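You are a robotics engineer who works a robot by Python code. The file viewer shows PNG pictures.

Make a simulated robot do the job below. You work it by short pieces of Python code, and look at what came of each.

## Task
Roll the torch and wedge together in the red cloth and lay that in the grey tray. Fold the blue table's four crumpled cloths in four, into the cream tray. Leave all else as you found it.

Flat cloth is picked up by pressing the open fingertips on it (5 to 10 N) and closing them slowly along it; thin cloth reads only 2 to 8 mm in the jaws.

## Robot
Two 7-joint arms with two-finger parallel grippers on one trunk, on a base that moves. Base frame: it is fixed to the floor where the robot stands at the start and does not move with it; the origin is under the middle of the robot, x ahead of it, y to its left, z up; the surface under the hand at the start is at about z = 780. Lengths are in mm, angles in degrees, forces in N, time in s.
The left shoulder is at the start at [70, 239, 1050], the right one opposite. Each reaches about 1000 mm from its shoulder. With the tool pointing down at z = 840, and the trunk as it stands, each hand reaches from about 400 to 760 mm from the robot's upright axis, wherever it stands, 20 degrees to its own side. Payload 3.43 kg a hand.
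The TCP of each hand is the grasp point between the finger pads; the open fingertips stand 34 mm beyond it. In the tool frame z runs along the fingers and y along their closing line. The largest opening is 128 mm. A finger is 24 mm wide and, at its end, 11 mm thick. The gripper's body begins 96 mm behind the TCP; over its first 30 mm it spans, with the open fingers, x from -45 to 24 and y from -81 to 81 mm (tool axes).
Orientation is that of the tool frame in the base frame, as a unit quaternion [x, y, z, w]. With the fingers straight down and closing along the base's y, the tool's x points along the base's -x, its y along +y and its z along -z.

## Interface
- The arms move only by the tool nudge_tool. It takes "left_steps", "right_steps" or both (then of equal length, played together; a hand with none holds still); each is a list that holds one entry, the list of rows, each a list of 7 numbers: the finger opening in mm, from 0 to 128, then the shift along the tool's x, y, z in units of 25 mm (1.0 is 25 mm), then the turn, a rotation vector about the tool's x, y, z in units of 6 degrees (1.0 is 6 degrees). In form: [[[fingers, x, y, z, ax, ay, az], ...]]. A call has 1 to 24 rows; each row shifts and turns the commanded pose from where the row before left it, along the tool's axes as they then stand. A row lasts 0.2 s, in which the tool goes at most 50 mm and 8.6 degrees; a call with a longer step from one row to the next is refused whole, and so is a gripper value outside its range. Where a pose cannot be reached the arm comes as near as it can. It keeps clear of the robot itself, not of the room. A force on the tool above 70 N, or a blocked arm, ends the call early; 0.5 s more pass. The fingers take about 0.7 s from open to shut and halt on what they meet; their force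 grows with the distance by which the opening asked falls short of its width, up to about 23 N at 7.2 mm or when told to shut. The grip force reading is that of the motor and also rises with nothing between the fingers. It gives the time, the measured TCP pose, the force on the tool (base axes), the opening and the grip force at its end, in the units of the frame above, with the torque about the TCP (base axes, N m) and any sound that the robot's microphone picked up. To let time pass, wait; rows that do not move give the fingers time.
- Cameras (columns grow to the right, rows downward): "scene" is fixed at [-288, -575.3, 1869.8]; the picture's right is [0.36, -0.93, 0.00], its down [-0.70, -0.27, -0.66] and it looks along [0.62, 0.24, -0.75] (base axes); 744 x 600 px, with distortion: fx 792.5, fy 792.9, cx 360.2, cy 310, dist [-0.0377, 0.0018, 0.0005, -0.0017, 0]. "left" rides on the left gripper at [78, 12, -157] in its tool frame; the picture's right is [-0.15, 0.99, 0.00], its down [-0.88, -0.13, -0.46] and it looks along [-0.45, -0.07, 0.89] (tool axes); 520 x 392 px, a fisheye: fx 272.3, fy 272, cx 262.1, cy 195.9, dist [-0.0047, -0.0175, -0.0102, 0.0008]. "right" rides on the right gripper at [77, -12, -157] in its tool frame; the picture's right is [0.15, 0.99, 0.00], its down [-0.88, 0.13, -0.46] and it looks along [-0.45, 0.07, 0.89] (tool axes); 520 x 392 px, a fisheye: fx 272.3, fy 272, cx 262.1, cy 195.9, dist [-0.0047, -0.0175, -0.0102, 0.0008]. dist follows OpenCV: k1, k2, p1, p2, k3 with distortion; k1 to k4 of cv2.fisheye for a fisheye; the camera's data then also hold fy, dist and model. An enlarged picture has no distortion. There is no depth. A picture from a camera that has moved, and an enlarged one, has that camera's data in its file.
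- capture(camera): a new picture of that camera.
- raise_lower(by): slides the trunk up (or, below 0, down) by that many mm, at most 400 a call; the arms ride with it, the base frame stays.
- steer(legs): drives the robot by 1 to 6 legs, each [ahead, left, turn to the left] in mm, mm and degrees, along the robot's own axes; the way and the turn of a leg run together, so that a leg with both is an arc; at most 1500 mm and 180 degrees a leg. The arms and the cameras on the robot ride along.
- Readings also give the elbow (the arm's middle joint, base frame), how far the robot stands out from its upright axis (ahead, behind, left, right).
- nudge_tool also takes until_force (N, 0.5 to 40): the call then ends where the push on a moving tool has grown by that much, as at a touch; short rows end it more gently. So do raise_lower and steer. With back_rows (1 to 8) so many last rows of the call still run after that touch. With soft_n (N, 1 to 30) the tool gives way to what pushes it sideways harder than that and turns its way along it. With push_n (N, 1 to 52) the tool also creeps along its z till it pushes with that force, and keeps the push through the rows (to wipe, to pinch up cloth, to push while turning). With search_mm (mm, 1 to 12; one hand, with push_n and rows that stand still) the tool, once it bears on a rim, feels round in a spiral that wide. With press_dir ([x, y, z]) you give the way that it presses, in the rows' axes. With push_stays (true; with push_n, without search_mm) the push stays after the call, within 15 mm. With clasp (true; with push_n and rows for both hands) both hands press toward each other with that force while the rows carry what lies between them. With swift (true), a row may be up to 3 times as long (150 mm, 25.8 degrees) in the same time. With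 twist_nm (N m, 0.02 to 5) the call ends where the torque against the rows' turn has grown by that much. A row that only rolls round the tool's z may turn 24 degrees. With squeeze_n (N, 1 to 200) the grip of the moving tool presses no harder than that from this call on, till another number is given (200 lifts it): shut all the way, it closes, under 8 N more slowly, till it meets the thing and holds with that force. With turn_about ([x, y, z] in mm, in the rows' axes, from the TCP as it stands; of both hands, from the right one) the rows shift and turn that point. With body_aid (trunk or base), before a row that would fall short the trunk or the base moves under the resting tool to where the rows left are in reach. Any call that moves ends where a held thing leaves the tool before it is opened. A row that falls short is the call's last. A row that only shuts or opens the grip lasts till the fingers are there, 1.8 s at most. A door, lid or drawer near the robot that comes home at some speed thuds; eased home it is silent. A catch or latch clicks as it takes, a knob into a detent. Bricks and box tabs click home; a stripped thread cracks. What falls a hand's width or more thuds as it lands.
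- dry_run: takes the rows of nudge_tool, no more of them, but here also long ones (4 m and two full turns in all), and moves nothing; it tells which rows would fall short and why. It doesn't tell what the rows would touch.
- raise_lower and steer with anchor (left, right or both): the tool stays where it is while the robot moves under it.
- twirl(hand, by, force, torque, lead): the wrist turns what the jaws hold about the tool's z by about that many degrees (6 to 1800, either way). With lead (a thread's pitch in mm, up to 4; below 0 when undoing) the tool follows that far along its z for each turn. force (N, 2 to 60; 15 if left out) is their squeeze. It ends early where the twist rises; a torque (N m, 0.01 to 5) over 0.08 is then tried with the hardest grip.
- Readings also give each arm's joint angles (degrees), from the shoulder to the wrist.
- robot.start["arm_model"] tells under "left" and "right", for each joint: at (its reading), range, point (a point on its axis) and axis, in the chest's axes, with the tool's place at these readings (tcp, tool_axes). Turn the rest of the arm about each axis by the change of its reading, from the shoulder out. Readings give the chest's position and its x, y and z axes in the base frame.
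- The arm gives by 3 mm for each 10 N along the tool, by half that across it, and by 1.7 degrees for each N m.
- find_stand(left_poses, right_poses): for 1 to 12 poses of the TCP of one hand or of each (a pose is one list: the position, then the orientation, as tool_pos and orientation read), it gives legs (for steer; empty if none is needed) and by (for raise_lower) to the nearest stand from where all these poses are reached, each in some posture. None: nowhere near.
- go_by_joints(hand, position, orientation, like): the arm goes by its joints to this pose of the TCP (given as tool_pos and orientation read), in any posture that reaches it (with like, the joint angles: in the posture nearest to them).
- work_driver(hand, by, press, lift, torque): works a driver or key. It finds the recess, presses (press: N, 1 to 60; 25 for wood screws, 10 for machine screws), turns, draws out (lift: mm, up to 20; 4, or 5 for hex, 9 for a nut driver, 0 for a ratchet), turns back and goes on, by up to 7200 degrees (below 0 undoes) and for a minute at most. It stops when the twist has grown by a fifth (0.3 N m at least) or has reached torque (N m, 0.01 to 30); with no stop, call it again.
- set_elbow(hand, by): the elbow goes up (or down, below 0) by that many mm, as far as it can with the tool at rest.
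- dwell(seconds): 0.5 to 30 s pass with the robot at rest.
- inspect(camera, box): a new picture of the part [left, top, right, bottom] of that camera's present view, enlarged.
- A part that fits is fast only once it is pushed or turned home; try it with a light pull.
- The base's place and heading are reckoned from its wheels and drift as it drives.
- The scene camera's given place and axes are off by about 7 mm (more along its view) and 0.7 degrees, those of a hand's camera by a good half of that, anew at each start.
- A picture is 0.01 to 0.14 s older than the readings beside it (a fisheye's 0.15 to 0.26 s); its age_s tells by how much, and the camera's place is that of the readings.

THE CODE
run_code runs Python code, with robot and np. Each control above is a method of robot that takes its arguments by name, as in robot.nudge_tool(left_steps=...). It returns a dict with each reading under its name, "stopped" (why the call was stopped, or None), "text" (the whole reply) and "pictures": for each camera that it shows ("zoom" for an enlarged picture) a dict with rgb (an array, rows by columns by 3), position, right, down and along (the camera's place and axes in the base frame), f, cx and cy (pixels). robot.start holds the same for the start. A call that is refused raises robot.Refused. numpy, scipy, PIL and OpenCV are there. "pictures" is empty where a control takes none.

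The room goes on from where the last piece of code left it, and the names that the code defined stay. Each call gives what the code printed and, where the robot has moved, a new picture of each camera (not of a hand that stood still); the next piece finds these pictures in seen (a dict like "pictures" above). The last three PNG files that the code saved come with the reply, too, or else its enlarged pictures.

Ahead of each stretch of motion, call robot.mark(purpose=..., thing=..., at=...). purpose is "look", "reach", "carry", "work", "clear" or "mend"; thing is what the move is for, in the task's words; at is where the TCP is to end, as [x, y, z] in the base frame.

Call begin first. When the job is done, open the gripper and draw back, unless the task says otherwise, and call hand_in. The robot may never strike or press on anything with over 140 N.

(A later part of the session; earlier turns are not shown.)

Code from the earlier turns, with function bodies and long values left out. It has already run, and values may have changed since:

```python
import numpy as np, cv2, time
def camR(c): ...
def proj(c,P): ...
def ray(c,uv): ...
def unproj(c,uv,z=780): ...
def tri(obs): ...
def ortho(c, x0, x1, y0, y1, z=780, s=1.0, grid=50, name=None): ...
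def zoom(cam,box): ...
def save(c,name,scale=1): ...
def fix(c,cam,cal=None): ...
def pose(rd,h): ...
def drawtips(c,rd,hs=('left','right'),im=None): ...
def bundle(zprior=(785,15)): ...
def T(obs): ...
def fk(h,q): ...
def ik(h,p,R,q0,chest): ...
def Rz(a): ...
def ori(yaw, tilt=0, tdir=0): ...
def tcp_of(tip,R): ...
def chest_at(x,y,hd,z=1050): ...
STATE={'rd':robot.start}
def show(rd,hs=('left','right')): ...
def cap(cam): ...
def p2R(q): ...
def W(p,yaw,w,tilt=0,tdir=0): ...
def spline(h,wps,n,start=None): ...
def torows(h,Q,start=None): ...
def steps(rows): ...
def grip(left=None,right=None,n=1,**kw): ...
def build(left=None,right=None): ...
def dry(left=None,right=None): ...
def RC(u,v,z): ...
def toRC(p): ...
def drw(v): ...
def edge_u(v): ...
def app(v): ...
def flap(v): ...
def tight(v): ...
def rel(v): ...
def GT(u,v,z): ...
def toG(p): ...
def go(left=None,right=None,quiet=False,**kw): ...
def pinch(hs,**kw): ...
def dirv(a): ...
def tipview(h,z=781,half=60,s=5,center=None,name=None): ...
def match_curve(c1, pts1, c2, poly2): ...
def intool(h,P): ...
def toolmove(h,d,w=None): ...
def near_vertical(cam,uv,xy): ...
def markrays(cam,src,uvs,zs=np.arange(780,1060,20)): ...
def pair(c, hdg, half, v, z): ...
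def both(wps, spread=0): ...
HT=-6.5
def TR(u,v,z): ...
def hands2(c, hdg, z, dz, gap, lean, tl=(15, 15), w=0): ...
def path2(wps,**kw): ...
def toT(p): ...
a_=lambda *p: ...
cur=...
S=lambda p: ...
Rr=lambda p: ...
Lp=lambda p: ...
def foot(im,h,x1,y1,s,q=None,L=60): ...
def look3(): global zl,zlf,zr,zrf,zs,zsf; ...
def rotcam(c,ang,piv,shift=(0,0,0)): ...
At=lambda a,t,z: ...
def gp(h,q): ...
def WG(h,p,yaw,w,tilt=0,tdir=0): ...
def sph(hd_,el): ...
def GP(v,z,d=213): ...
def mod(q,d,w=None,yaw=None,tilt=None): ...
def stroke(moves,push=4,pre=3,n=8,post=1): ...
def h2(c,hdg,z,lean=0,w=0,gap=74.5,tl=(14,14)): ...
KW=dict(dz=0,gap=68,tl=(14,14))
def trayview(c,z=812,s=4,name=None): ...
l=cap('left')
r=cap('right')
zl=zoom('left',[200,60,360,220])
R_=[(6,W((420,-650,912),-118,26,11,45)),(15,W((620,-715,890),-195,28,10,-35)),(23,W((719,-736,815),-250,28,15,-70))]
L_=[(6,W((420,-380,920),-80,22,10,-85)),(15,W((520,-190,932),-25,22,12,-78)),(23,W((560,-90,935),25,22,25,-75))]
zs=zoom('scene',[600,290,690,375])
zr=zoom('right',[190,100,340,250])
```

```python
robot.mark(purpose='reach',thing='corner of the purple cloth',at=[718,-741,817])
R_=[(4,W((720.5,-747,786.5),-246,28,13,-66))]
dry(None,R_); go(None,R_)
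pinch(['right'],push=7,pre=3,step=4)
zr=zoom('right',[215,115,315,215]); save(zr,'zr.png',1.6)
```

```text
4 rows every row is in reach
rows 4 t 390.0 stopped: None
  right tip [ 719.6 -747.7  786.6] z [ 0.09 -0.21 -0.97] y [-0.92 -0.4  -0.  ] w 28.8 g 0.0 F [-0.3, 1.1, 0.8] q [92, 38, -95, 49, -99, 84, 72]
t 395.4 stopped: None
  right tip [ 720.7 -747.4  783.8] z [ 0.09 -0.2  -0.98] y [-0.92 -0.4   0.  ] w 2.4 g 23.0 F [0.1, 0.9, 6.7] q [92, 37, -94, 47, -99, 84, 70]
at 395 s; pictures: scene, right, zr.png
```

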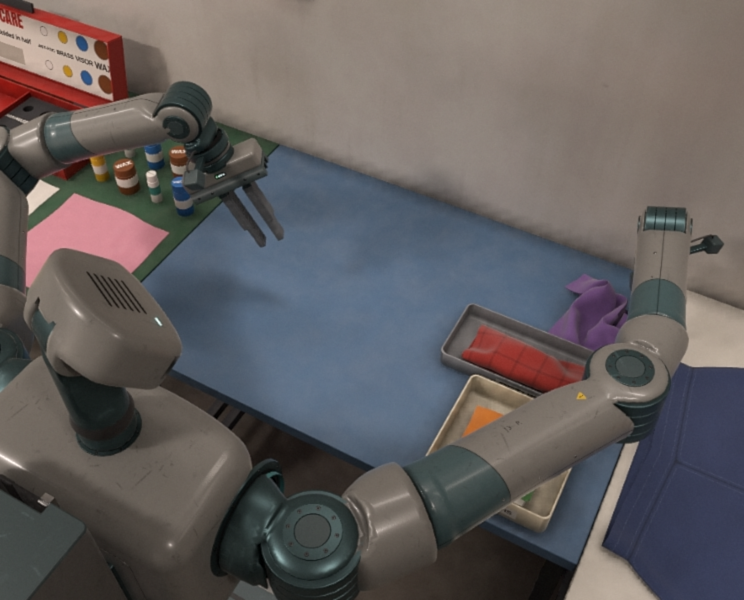

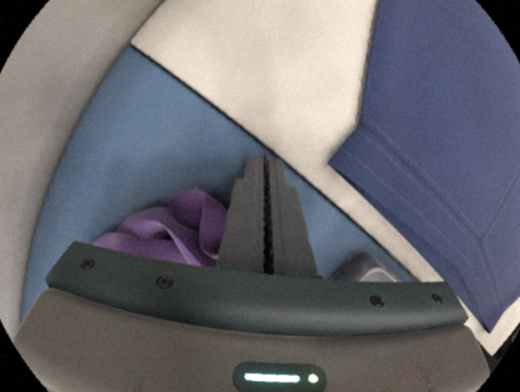

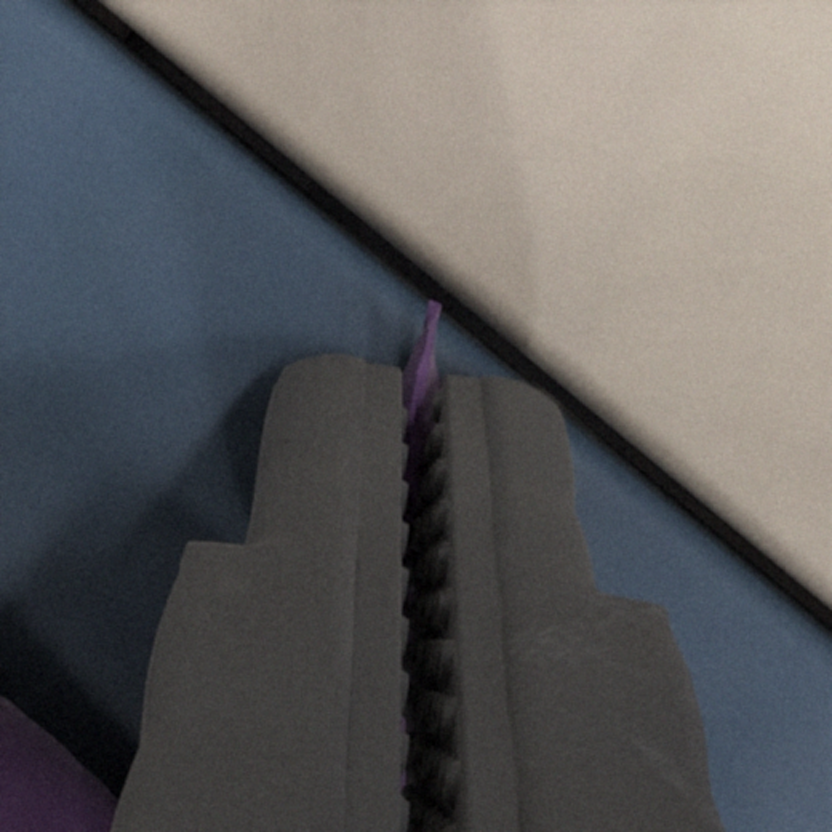

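```python
robot.mark(purpose='carry',thing='purple cloth',at=[592,-228,1212])
R_=[(6,W((722,-705,925),-232,0,15,-45)),(13,W((705,-610,1105),-195,0,20,-20)),(20,W((665,-430,1178),-150,0,19,0)),(27,W((600,-225,1180),-110,0,16,15))]
L_=[(10,W((565,-70,942),58,22,44,-72)),(27,W((555,-70,950),115,22,80,-65))]
dry(L_,R_); go(L_,R_)
show(robot.dwell(seconds=1.5),[]); time.sleep(3)
s=fix(cap('scene'),'scene'); l=fix(cap('left'),'left'); r=fix(cap('right'),'right')
uv=proj(s,np.array([[600,-225,1180],[600,-225,830]]))
zs=zoom('scene',[uv[:,0].min()-80,uv[0,1]-20,uv[:,0].max()+80,uv[1,1]+30]); zsf=fix(zs,'scene'); save(zs,'zs.png',1.5)
u=proj(l,np.array([600,-225,960])); zl=zoom('left',[u[0]-100,max(u[1]-110,0),u[0]+100,u[1]+100]); zlf=fix(zl,'left'); save(zl,'zl.png',2)
u=proj(r,np.array([600,-225,960])); zr=zoom('right',[u[0]-70,u[1]-70,u[0]+70,u[1]+70]); zrf=fix(zr,'right'); save(zr,'zr.png',1.8)
```

```text
27 rows every row is in reach
rows 27 t 403.0 stopped: None
  left tip [555.6 -70.7 949.4] z [ 0.42 -0.89 -0.17] y [-0.9  -0.43  0.  ] w 22.4 g 0.1 F [5.5, -1.8, -5.0] q [36, 69, -36, 133, 86, -23, 172]
  right tip [ 595.4 -224.9 1177.2] z [ 0.27  0.07 -0.96] y [ 0.91 -0.35  0.23] w 2.4 g 22.8 F [0.0, 0.3, -0.1] q [123, 13, -79, 76, -74, 103, -8]
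  !! right off by [-4.6  0.1 -2.8]
t 404.5 stopped: None
at 407 s; pictures: scene, right, left, zs.png, zl.png, zr.png
```

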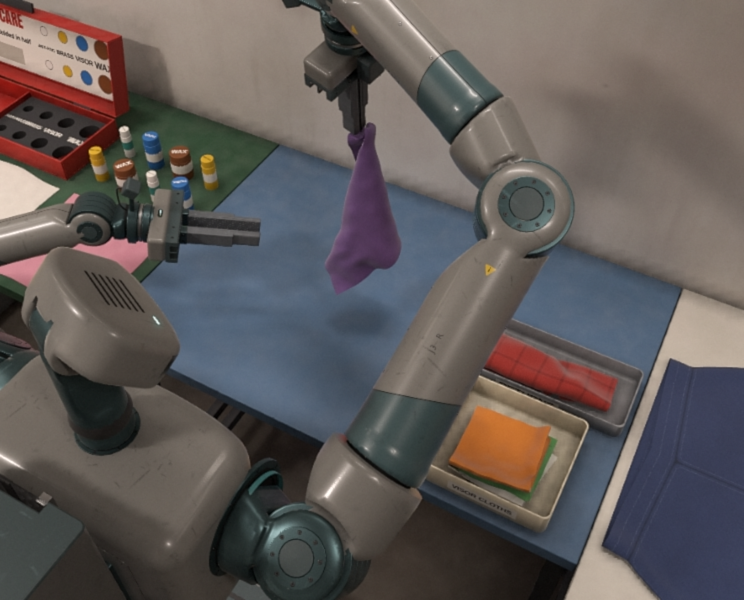

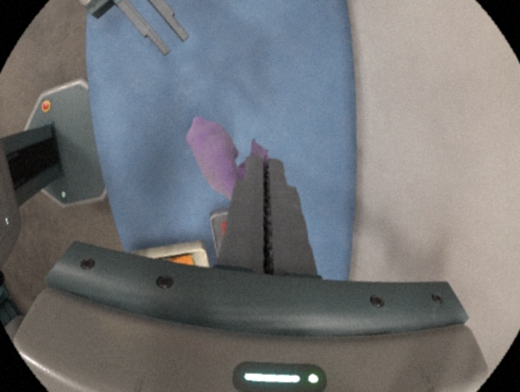

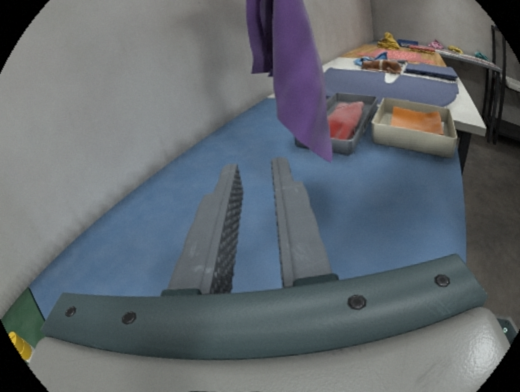

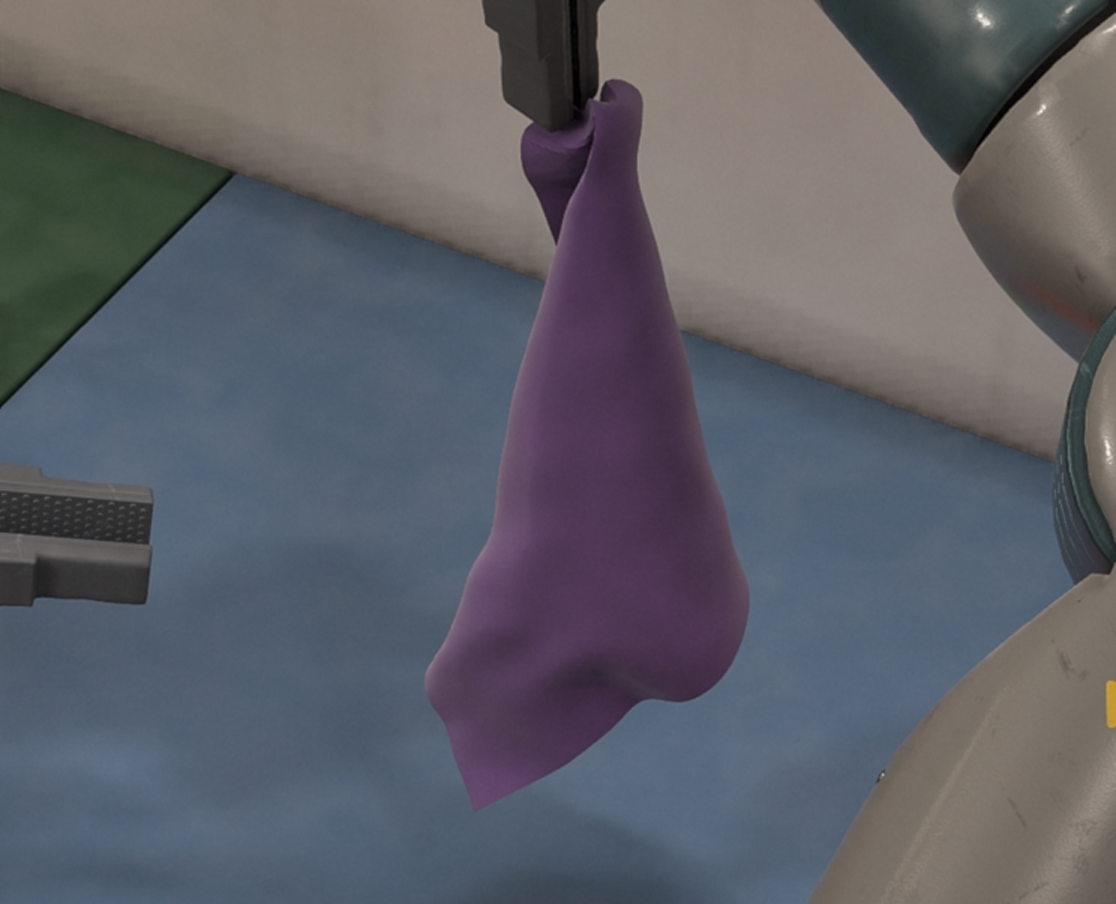

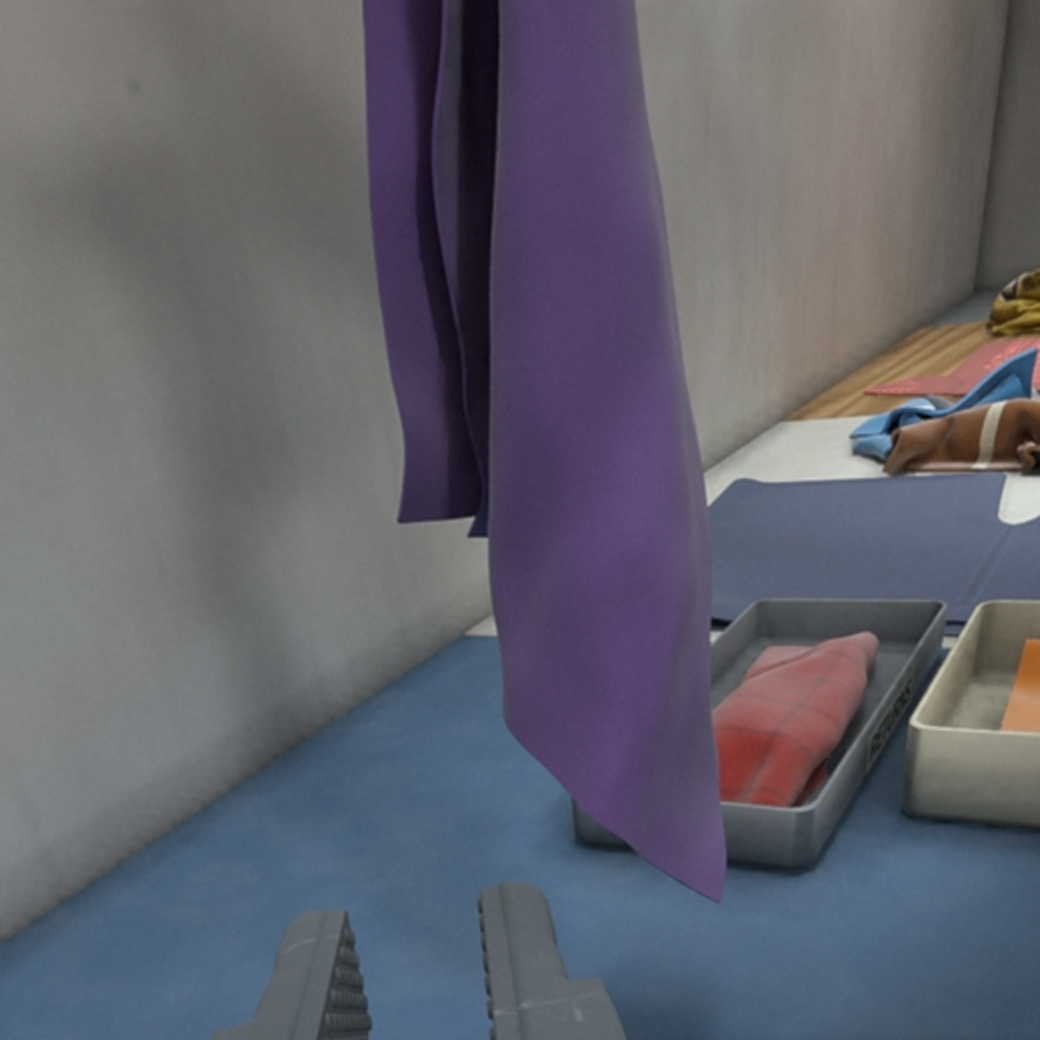

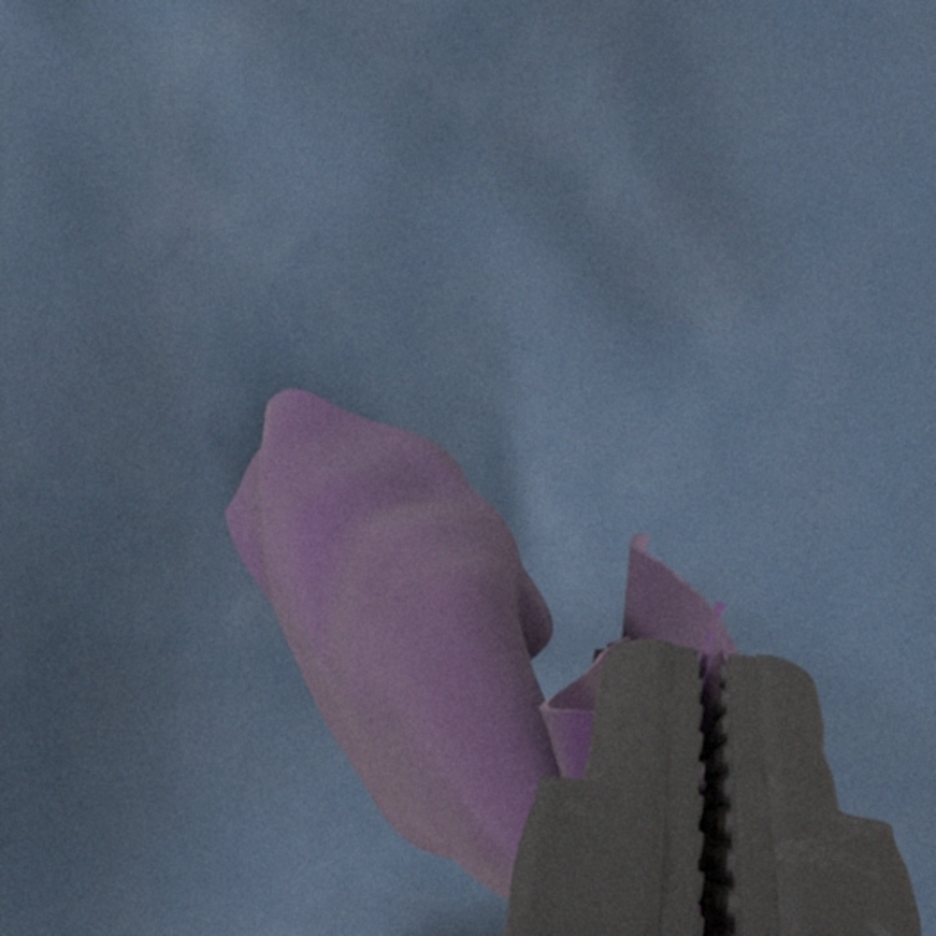

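```python
print(STATE['rd']['left_elbow'],STATE['rd']['right_elbow'])
zl2=zoom('left',[228,0,308,100]); zl2f=fix(zl2,'left'); save(zl2,'zl2.png',2)
zr2=zoom('right',[228,130,278,180]); zr2f=fix(zr2,'right'); save(zr2,'zr2.png',1.8)
im=markrays(zr2f,zlf,[Rr((398,522)),Rr((468,537))],zs=np.arange(930,1010,5)); save(im,'m.png',1.8)
```

```text
[256.0, 445.0, 929.0] [368.0, -510.0, 1290.0]
at 407 s; pictures: zl2.png, zr2.png, m.png
```

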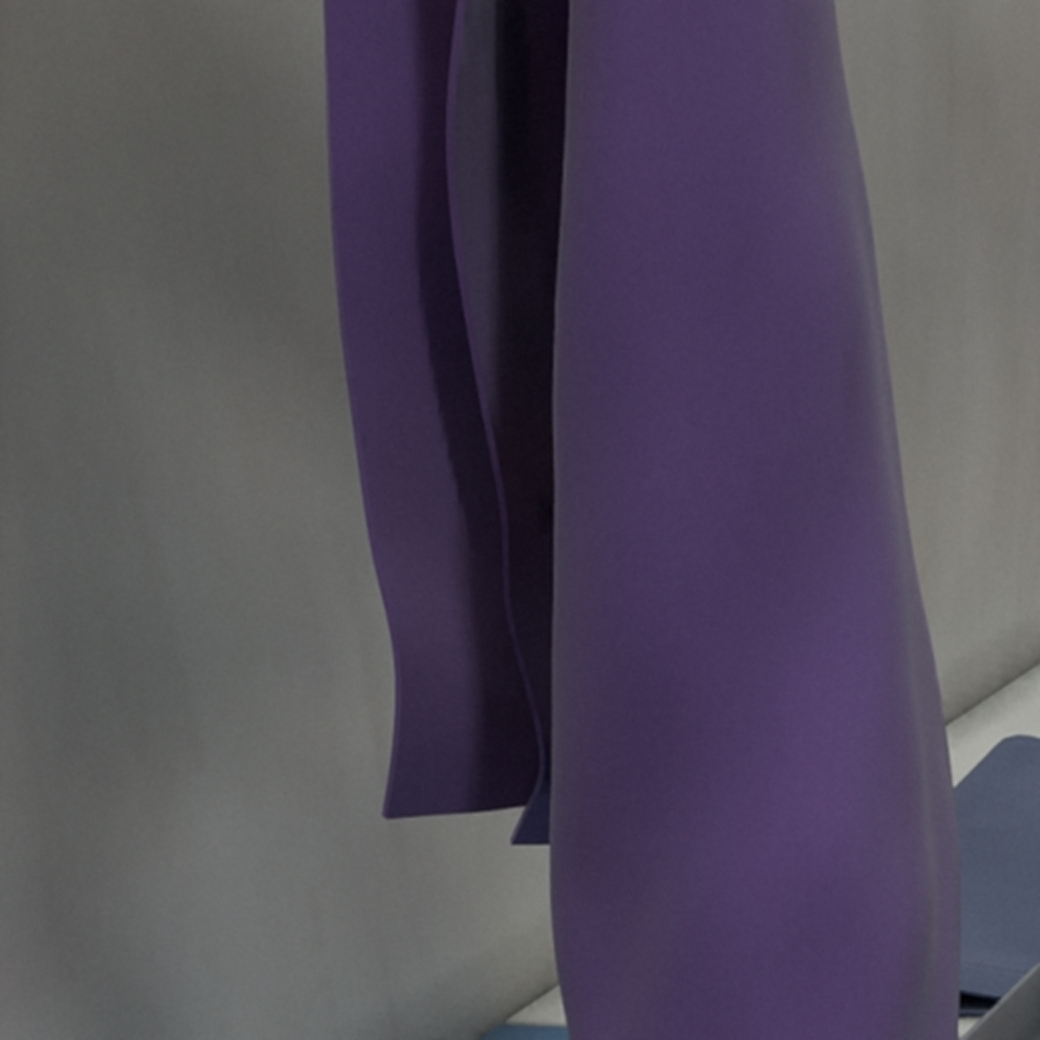

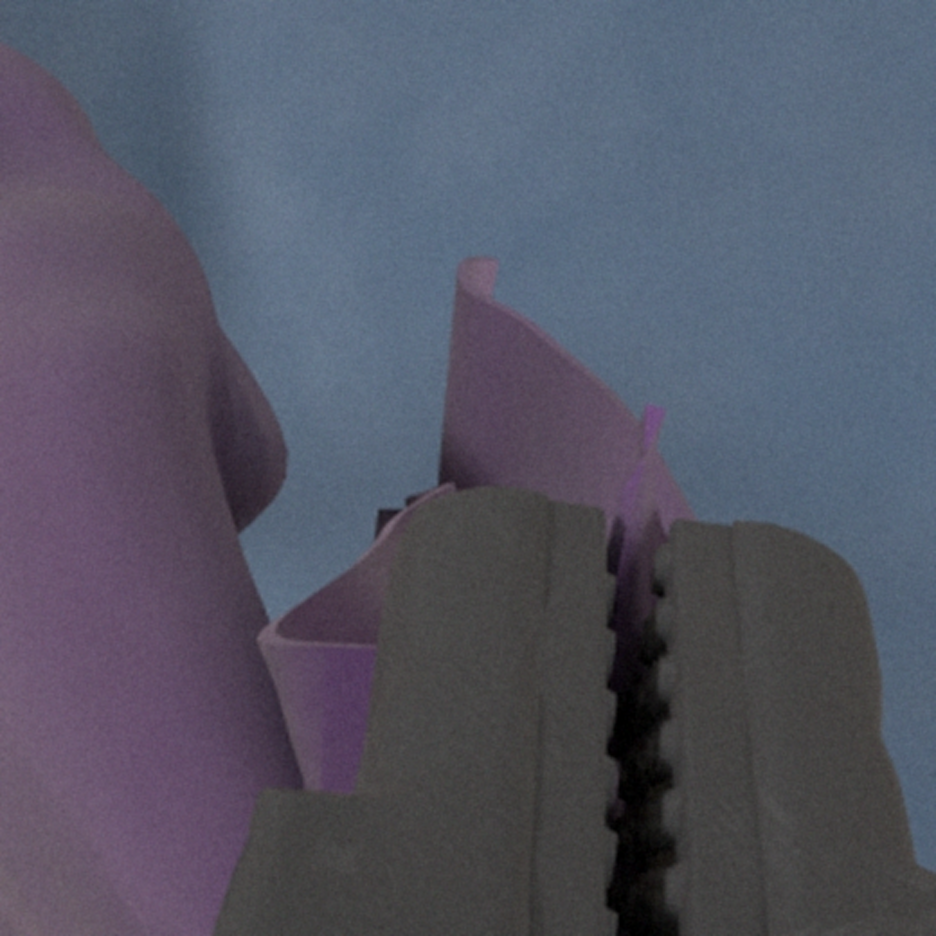

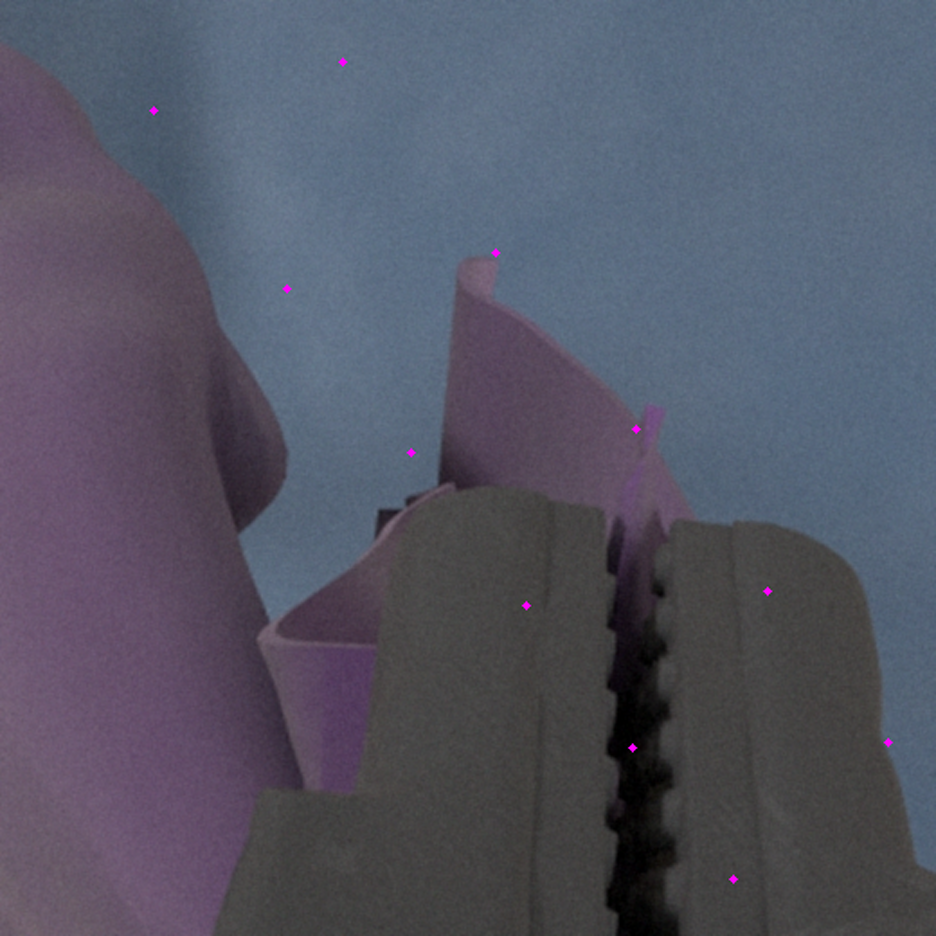

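```python
C,err=T([(zl2f,Rr((384,817))),(zr2f,Lp((497,260)))]); print(C,err)
print('bottom',match_curve(zl2f,[Rr(p) for p in [(410,817),(450,814),(490,810),(525,805)]],zr2f,[Lp(p) for p in [(497,260),(490,300),(480,380),(470,480),(460,560)]]))
print('edge',match_curve(zl2f,[Rr(p) for p in [(392,770),(397,700),(388,620),(368,520),(345,360),(332,220)]],zr2f,[Lp(p) for p in [(497,260),(470,260),(458,275),(475,298),(520,318),(580,365),(640,425),(695,515)]]))
print('other corner',T([(zl2f,Rr((512,843))),(zr2f,Lp((440,490)))]))
ortho(zr2f,570,660,-260,-180,z=C[2],s=10,grid=10,name='o.png')
print('lowest',T([(zlf,Rr((720,900))),(zsf,np.array((476,810))/1.5)]))
```

```text
[ 630.9 -233.5  989.6] [0.1, 0.1]
bottom [[ 629.  -238.6  988.3    0. ]
 [ 626.1 -247.8  986.4    0. ]
 [ 623.2 -257.4  984.6    0. ]
 [ 620.4 -266.1  983.2    0. ]]
edge [[ 631.9 -240.7  995.     0. ]
 [ 626.5 -235.4 1005.8    0. ]
 [ 625.3 -233.9 1016.9    0. ]
 [ 627.4 -236.4 1029.8    0. ]
 [ 629.1 -240.6 1049.3    0.2]
 [ 625.7 -236.7 1065.     0.3]]
other corner (array([ 620.6, -259.1,  978.8]), [0.0, 0.0])
lowest (array([ 531.9, -218.1,  878.5]), [1.1, 1.1])
at 407 s; pictures: o.png
```

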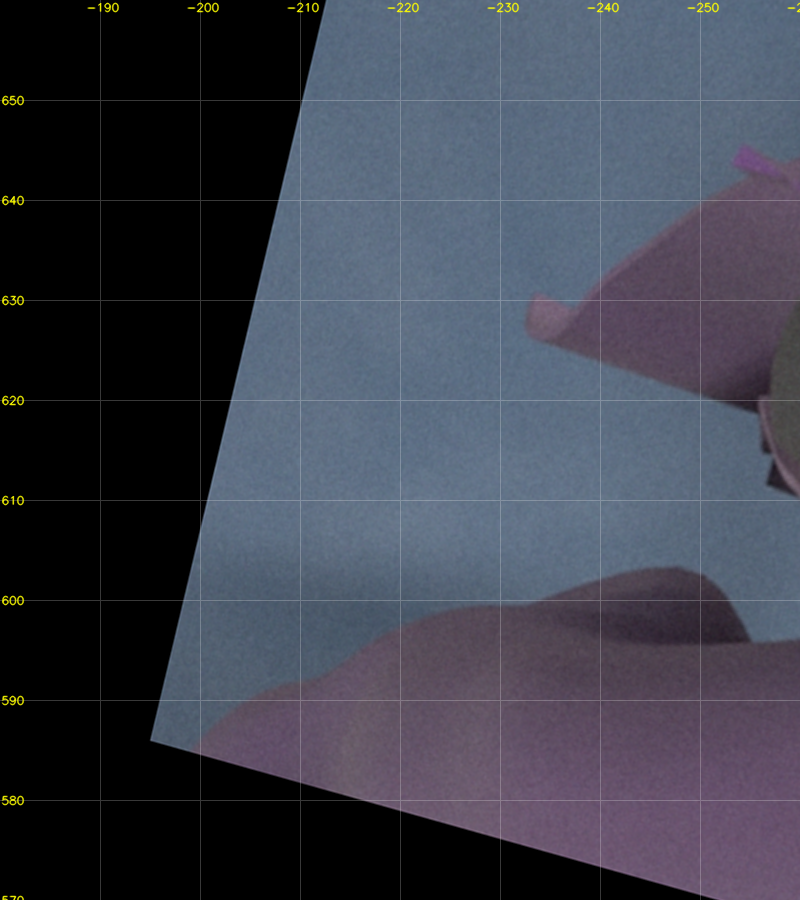

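```python
hd=-80
robot.mark(purpose='reach',thing='second corner of the purple cloth',at=[617,-138,1010])
qR=cur('right'); print(qR)
R_=[(10,W(qR[:3],-82,0,16,43))]
L_=[(5,W((592,-110,985),108,20,80,-72)),(10,W((623,-171,1004),100,18,80,hd))]
dry(L_,R_); go(L_,R_)
show(robot.dwell(seconds=2),[]); time.sleep(3)
def look_corner(P,half=40):
    global zl2,zl2f,zr2,zr2f,zs,zsf
    s=fix(cap('scene'),'scene'); l=fix(cap('left'),'left'); r=fix(cap('right'),'right')
    u=proj(l,P); zl2=zoom('left',[u[0]-half,u[1]-half-10,u[0]+half,u[1]+half-10]); zl2f=fix(zl2,'left'); save(zl2,'zl2.png',1.8)
    u=proj(r,P); zr2=zoom('right',[u[0]-25,u[1]-30,u[0]+25,u[1]+20]); zr2f=fix(zr2,'right'); save(zr2,'zr2.png',1.8)
    im=ortho(zr2f,P[0]-45,P[0]+45,P[1]-40,P[1]+50,z=P[2],s=9,grid=10); foot(im,'left',P[0]+45,P[1]+50,9); save(im,'o.png')
look_corner(np.array([631,-215,990.]),55)
```

```text
[ 595.36810347 -224.87734441 1177.14917124 -109.66497662   15.65746992
    4.13745952    0.        ]
10 rows every row is in reach
rows 10 t 410.5 stopped: None
  left tip [ 623.  -170.7 1004.7] z [ 0.18 -0.97 -0.17] y [-0.98 -0.18  0.  ] w 19.6 g 0.1 F [4.7, -1.2, -5.6] q [55, 46, -40, 112, 105, -44, 153]
  right tip [ 596.1 -224.4 1177.4] z [ 0.2   0.18 -0.96] y [0.97 0.11 0.23] w 2.4 g 22.9 F [-0.1, 0.6, -0.2] q [119, 14, -74, 74, -72, 103, -37]
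t 412.5 stopped: None
at 413 s; pictures: scene, right, left, zl2.png, zr2.png, o.png
```

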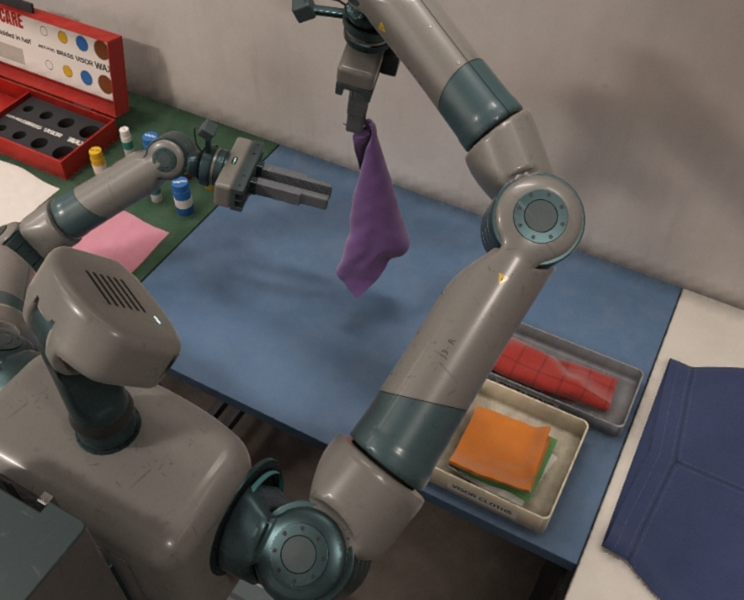

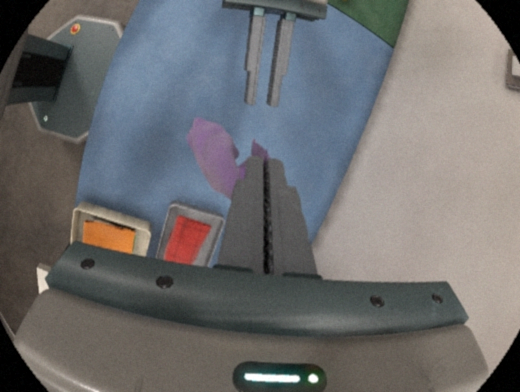

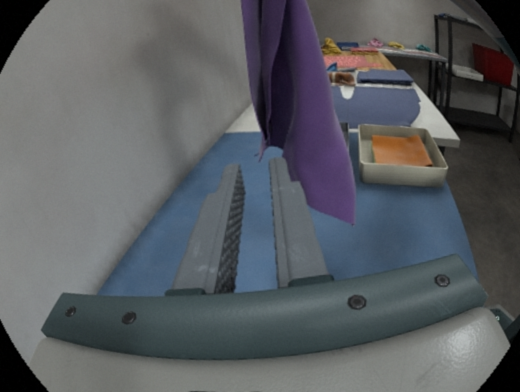

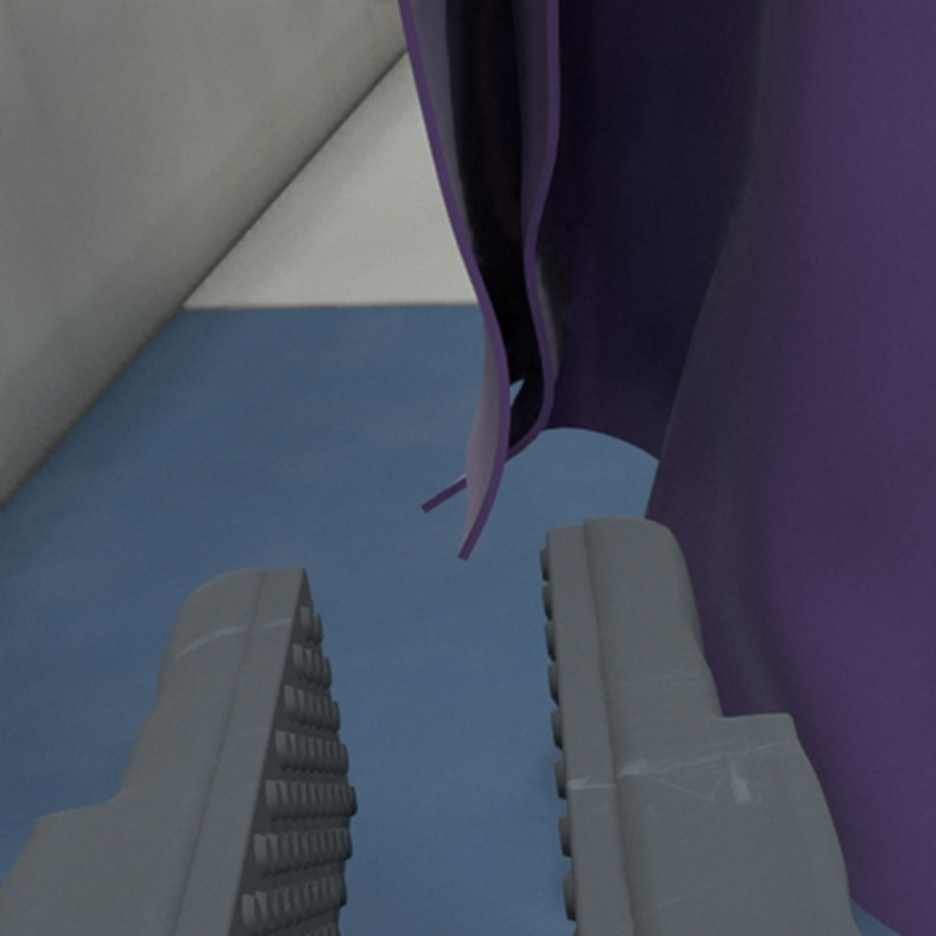

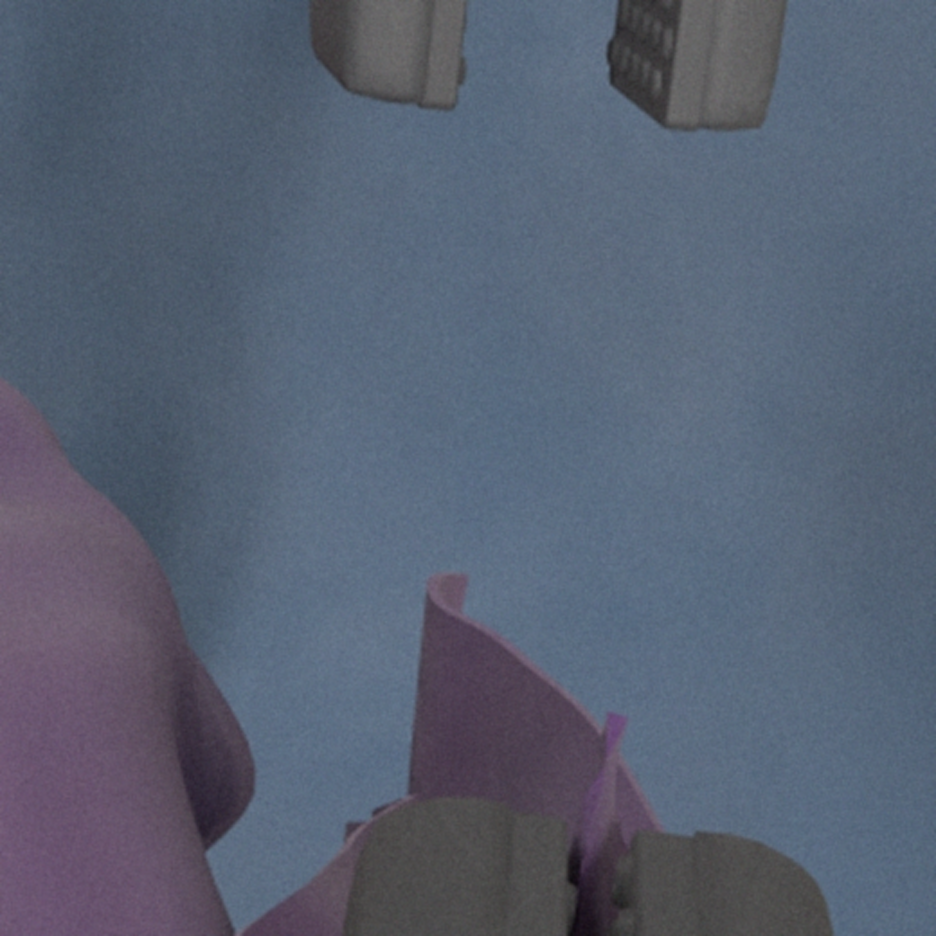

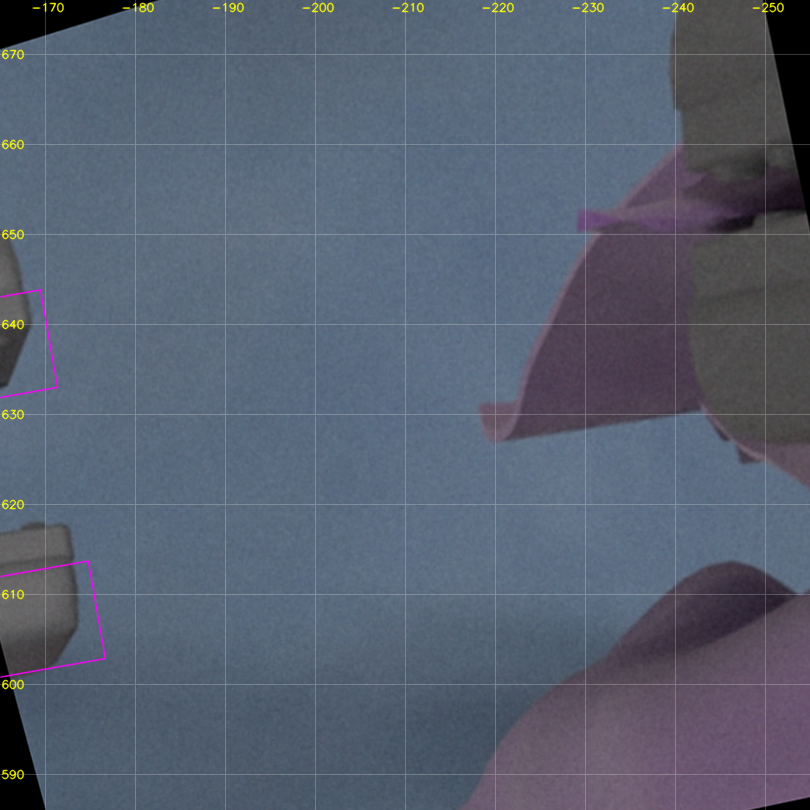

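```python
C,err=T([(zl2f,Lp((463,558))),(zr2f,Lp((466,576)))]); print(C,err,intool('left',C))
E=match_curve(zl2f,[Lp(p) for p in [(485,510),(500,450),(503,390),(490,310),(465,240)]],zr2f,[Lp(p) for p in [(466,576),(440,578),(430,590),(442,612),(490,635),(550,685),(605,742)]]); print(E,[intool('left',e_[:3]) for e_ in E])
E2=match_curve(zl2f,[Lp(p) for p in [(548,380),(538,320),(532,250),(552,160)]],zr2f,[Lp(p) for p in [(347,825),(375,812),(410,797),(370,825),(340,855),(290,895),(240,935)]]); print(E2,[intool('left',e_[:3]) for e_ in E2])
Ct=intool('left',C)
d=np.array([Ct[0]+5,Ct[1]+1.5,Ct[2]-34+17]); print(d)
qa=toolmove('left',d-[0,0,25],w=17); qb=toolmove('left',d,w=16)
robot.mark(purpose='reach',thing='second corner of the purple cloth',at=(qb[:3]-34*p2R(qb).apply([0,0,1])).round().tolist())
go([(4,qa),(9,qb)],None); time.sleep(1.5)
look_corner(C,45)
```

```text
[ 631.7 -218.4  989.8] [0.6, 0.6] [-6.5 -0.  84.4]
[[ 628.9 -218.1  995.9    0. ]
 [ 626.2 -217.8 1003.2    0. ]
 [ 625.6 -221.2 1008.4    0. ]
 [ 625.5 -220.7 1017.7    0. ]
 [ 627.1 -221.1 1025.3    0. ]] [array([-0.6,  2.7, 82.6]), array([ 6.5,  5.3, 80.6]), array([12.1,  6.5, 82.9]), array([21.2,  6.5, 80.9]), array([28.8,  5. , 80.3])]
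[[ 625.2 -244.5  998.1    0. ]
 [ 624.8 -241.8 1006.8    0. ]
 [ 623.9 -239.4 1016.2    0. ]
 [ 620.3 -239.1 1026.1    0. ]] [array([  5.8,  11.1, 107.2]), array([ 13.9,  11. , 103. ]), array([22.8, 11.5, 99. ]), array([32.3, 15. , 96.4])]
[-1.5  1.5 67.4]
rows 9 t 415.0 stopped: None
  left tip [ 633.8 -236.8  991.6] z [ 0.18 -0.97 -0.17] y [-0.98 -0.18 -0.  ] w 16.8 g 0.1 F [4.6, -0.9, -5.4] q [58, 39, -45, 110, 96, -41, 158]
at 415 s; pictures: scene, left, zl2.png, zr2.png, o.png
```

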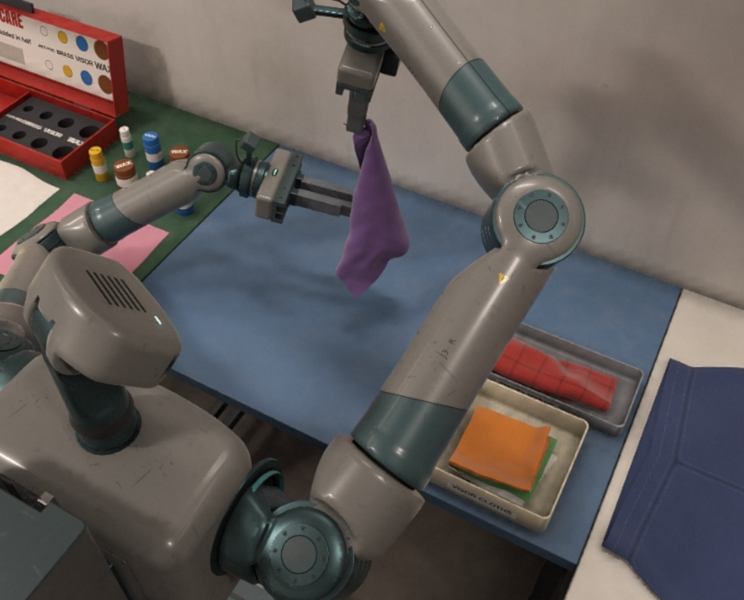

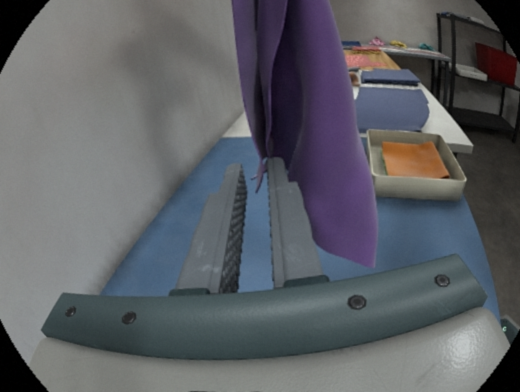

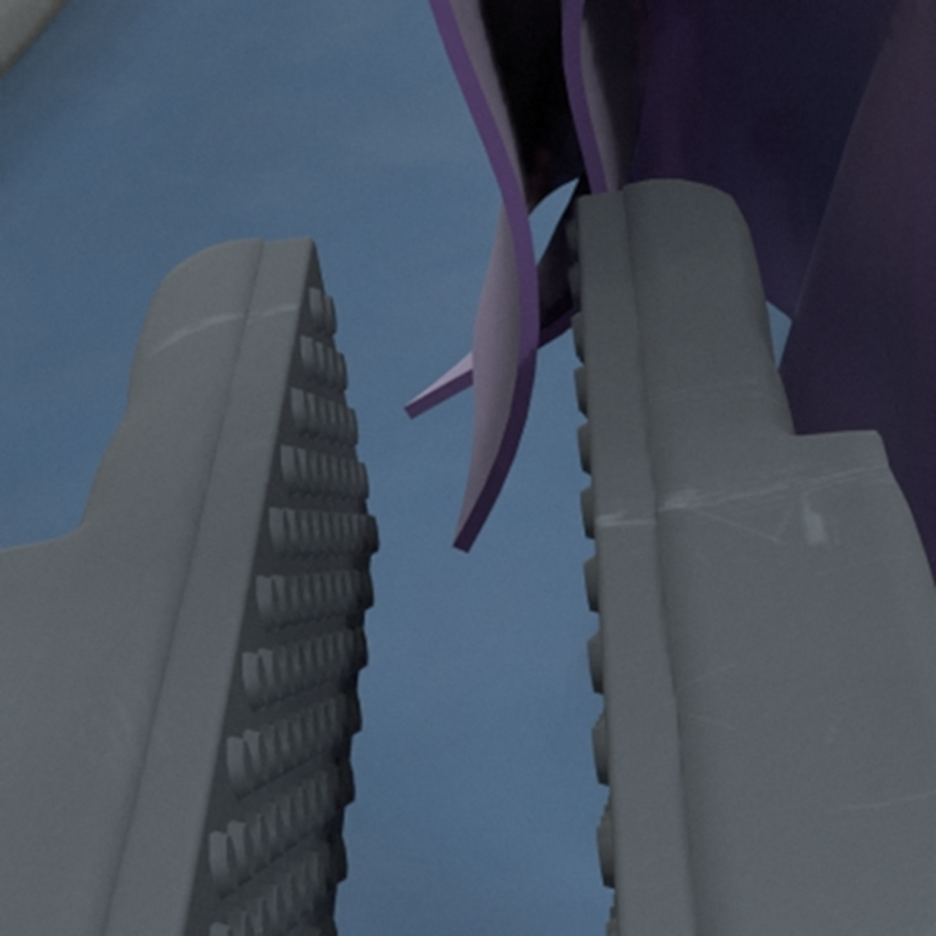

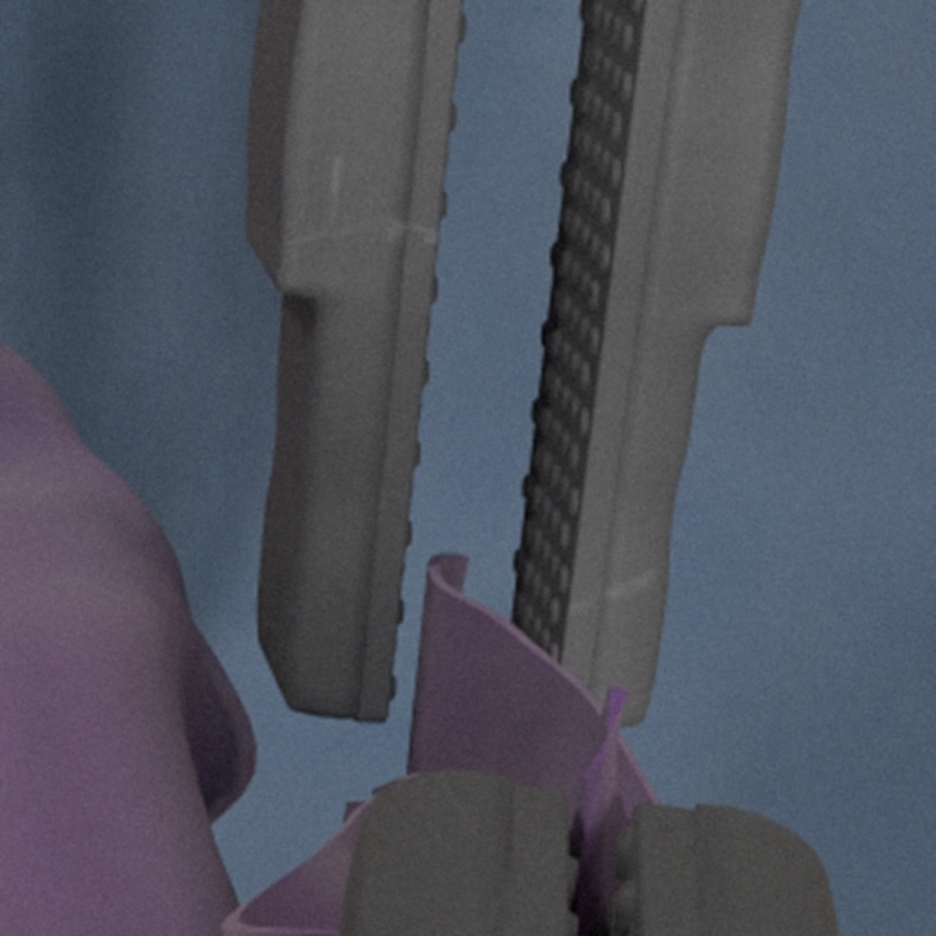

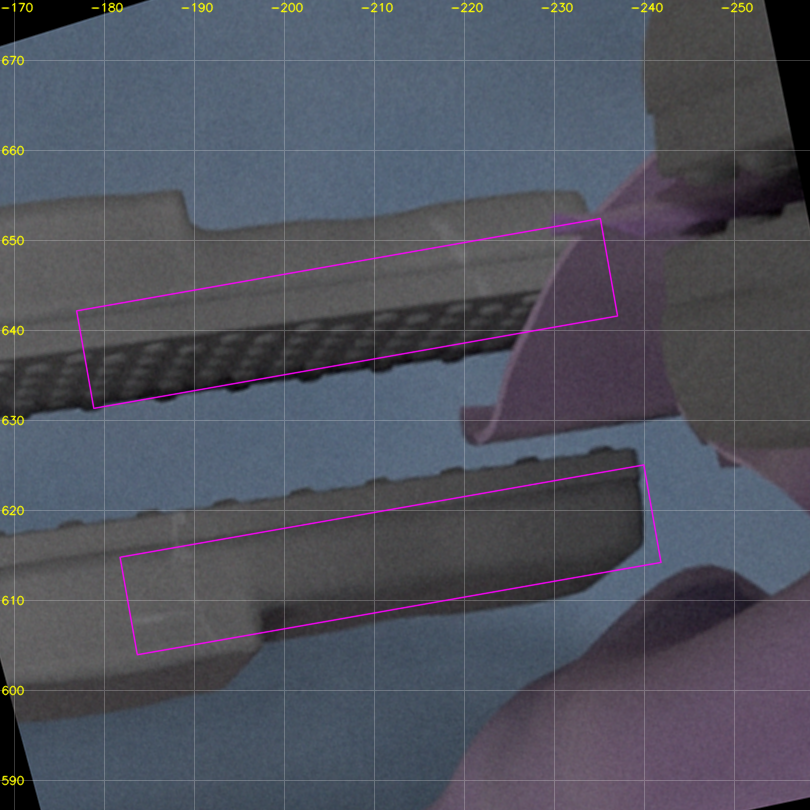

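```python
q2=toolmove('left',[0,1.5,0],w=0)
go([(4,q2),(6,q2)],None); time.sleep(1)
zl=zoom('left',[205,0,345,200]); save(zl,'zl.png',2)
zs=zoom('scene',[335,105,395,175]); zsf=fix(zs,'scene'); save(zs,'zs.png',1.4)
zr=zoom('right',[215,125,315,225]); save(zr,'zr.png',1.6)
print(cur('left'),cur('right'))
```

```text
rows 6 t 421.5 stopped: None
  left tip [ 632.3 -236.6  991.4] z [ 0.18 -0.97 -0.17] y [-0.98 -0.18  0.  ] w 2.0 g 17.3 F [4.6, -1.2, -5.7] q [58, 39, -45, 110, 96, -41, 158]
[ 631.52642504 -236.63207075  990.8189012   100.           13.89185421
  -78.78462024    0.        ] [ 596.2317083  -225.70817406 1176.49506595  -82.3065684    11.83171579
   10.56881242    0.        ]
at 422 s; pictures: scene, left, zl.png, zs.png, zr.png
```

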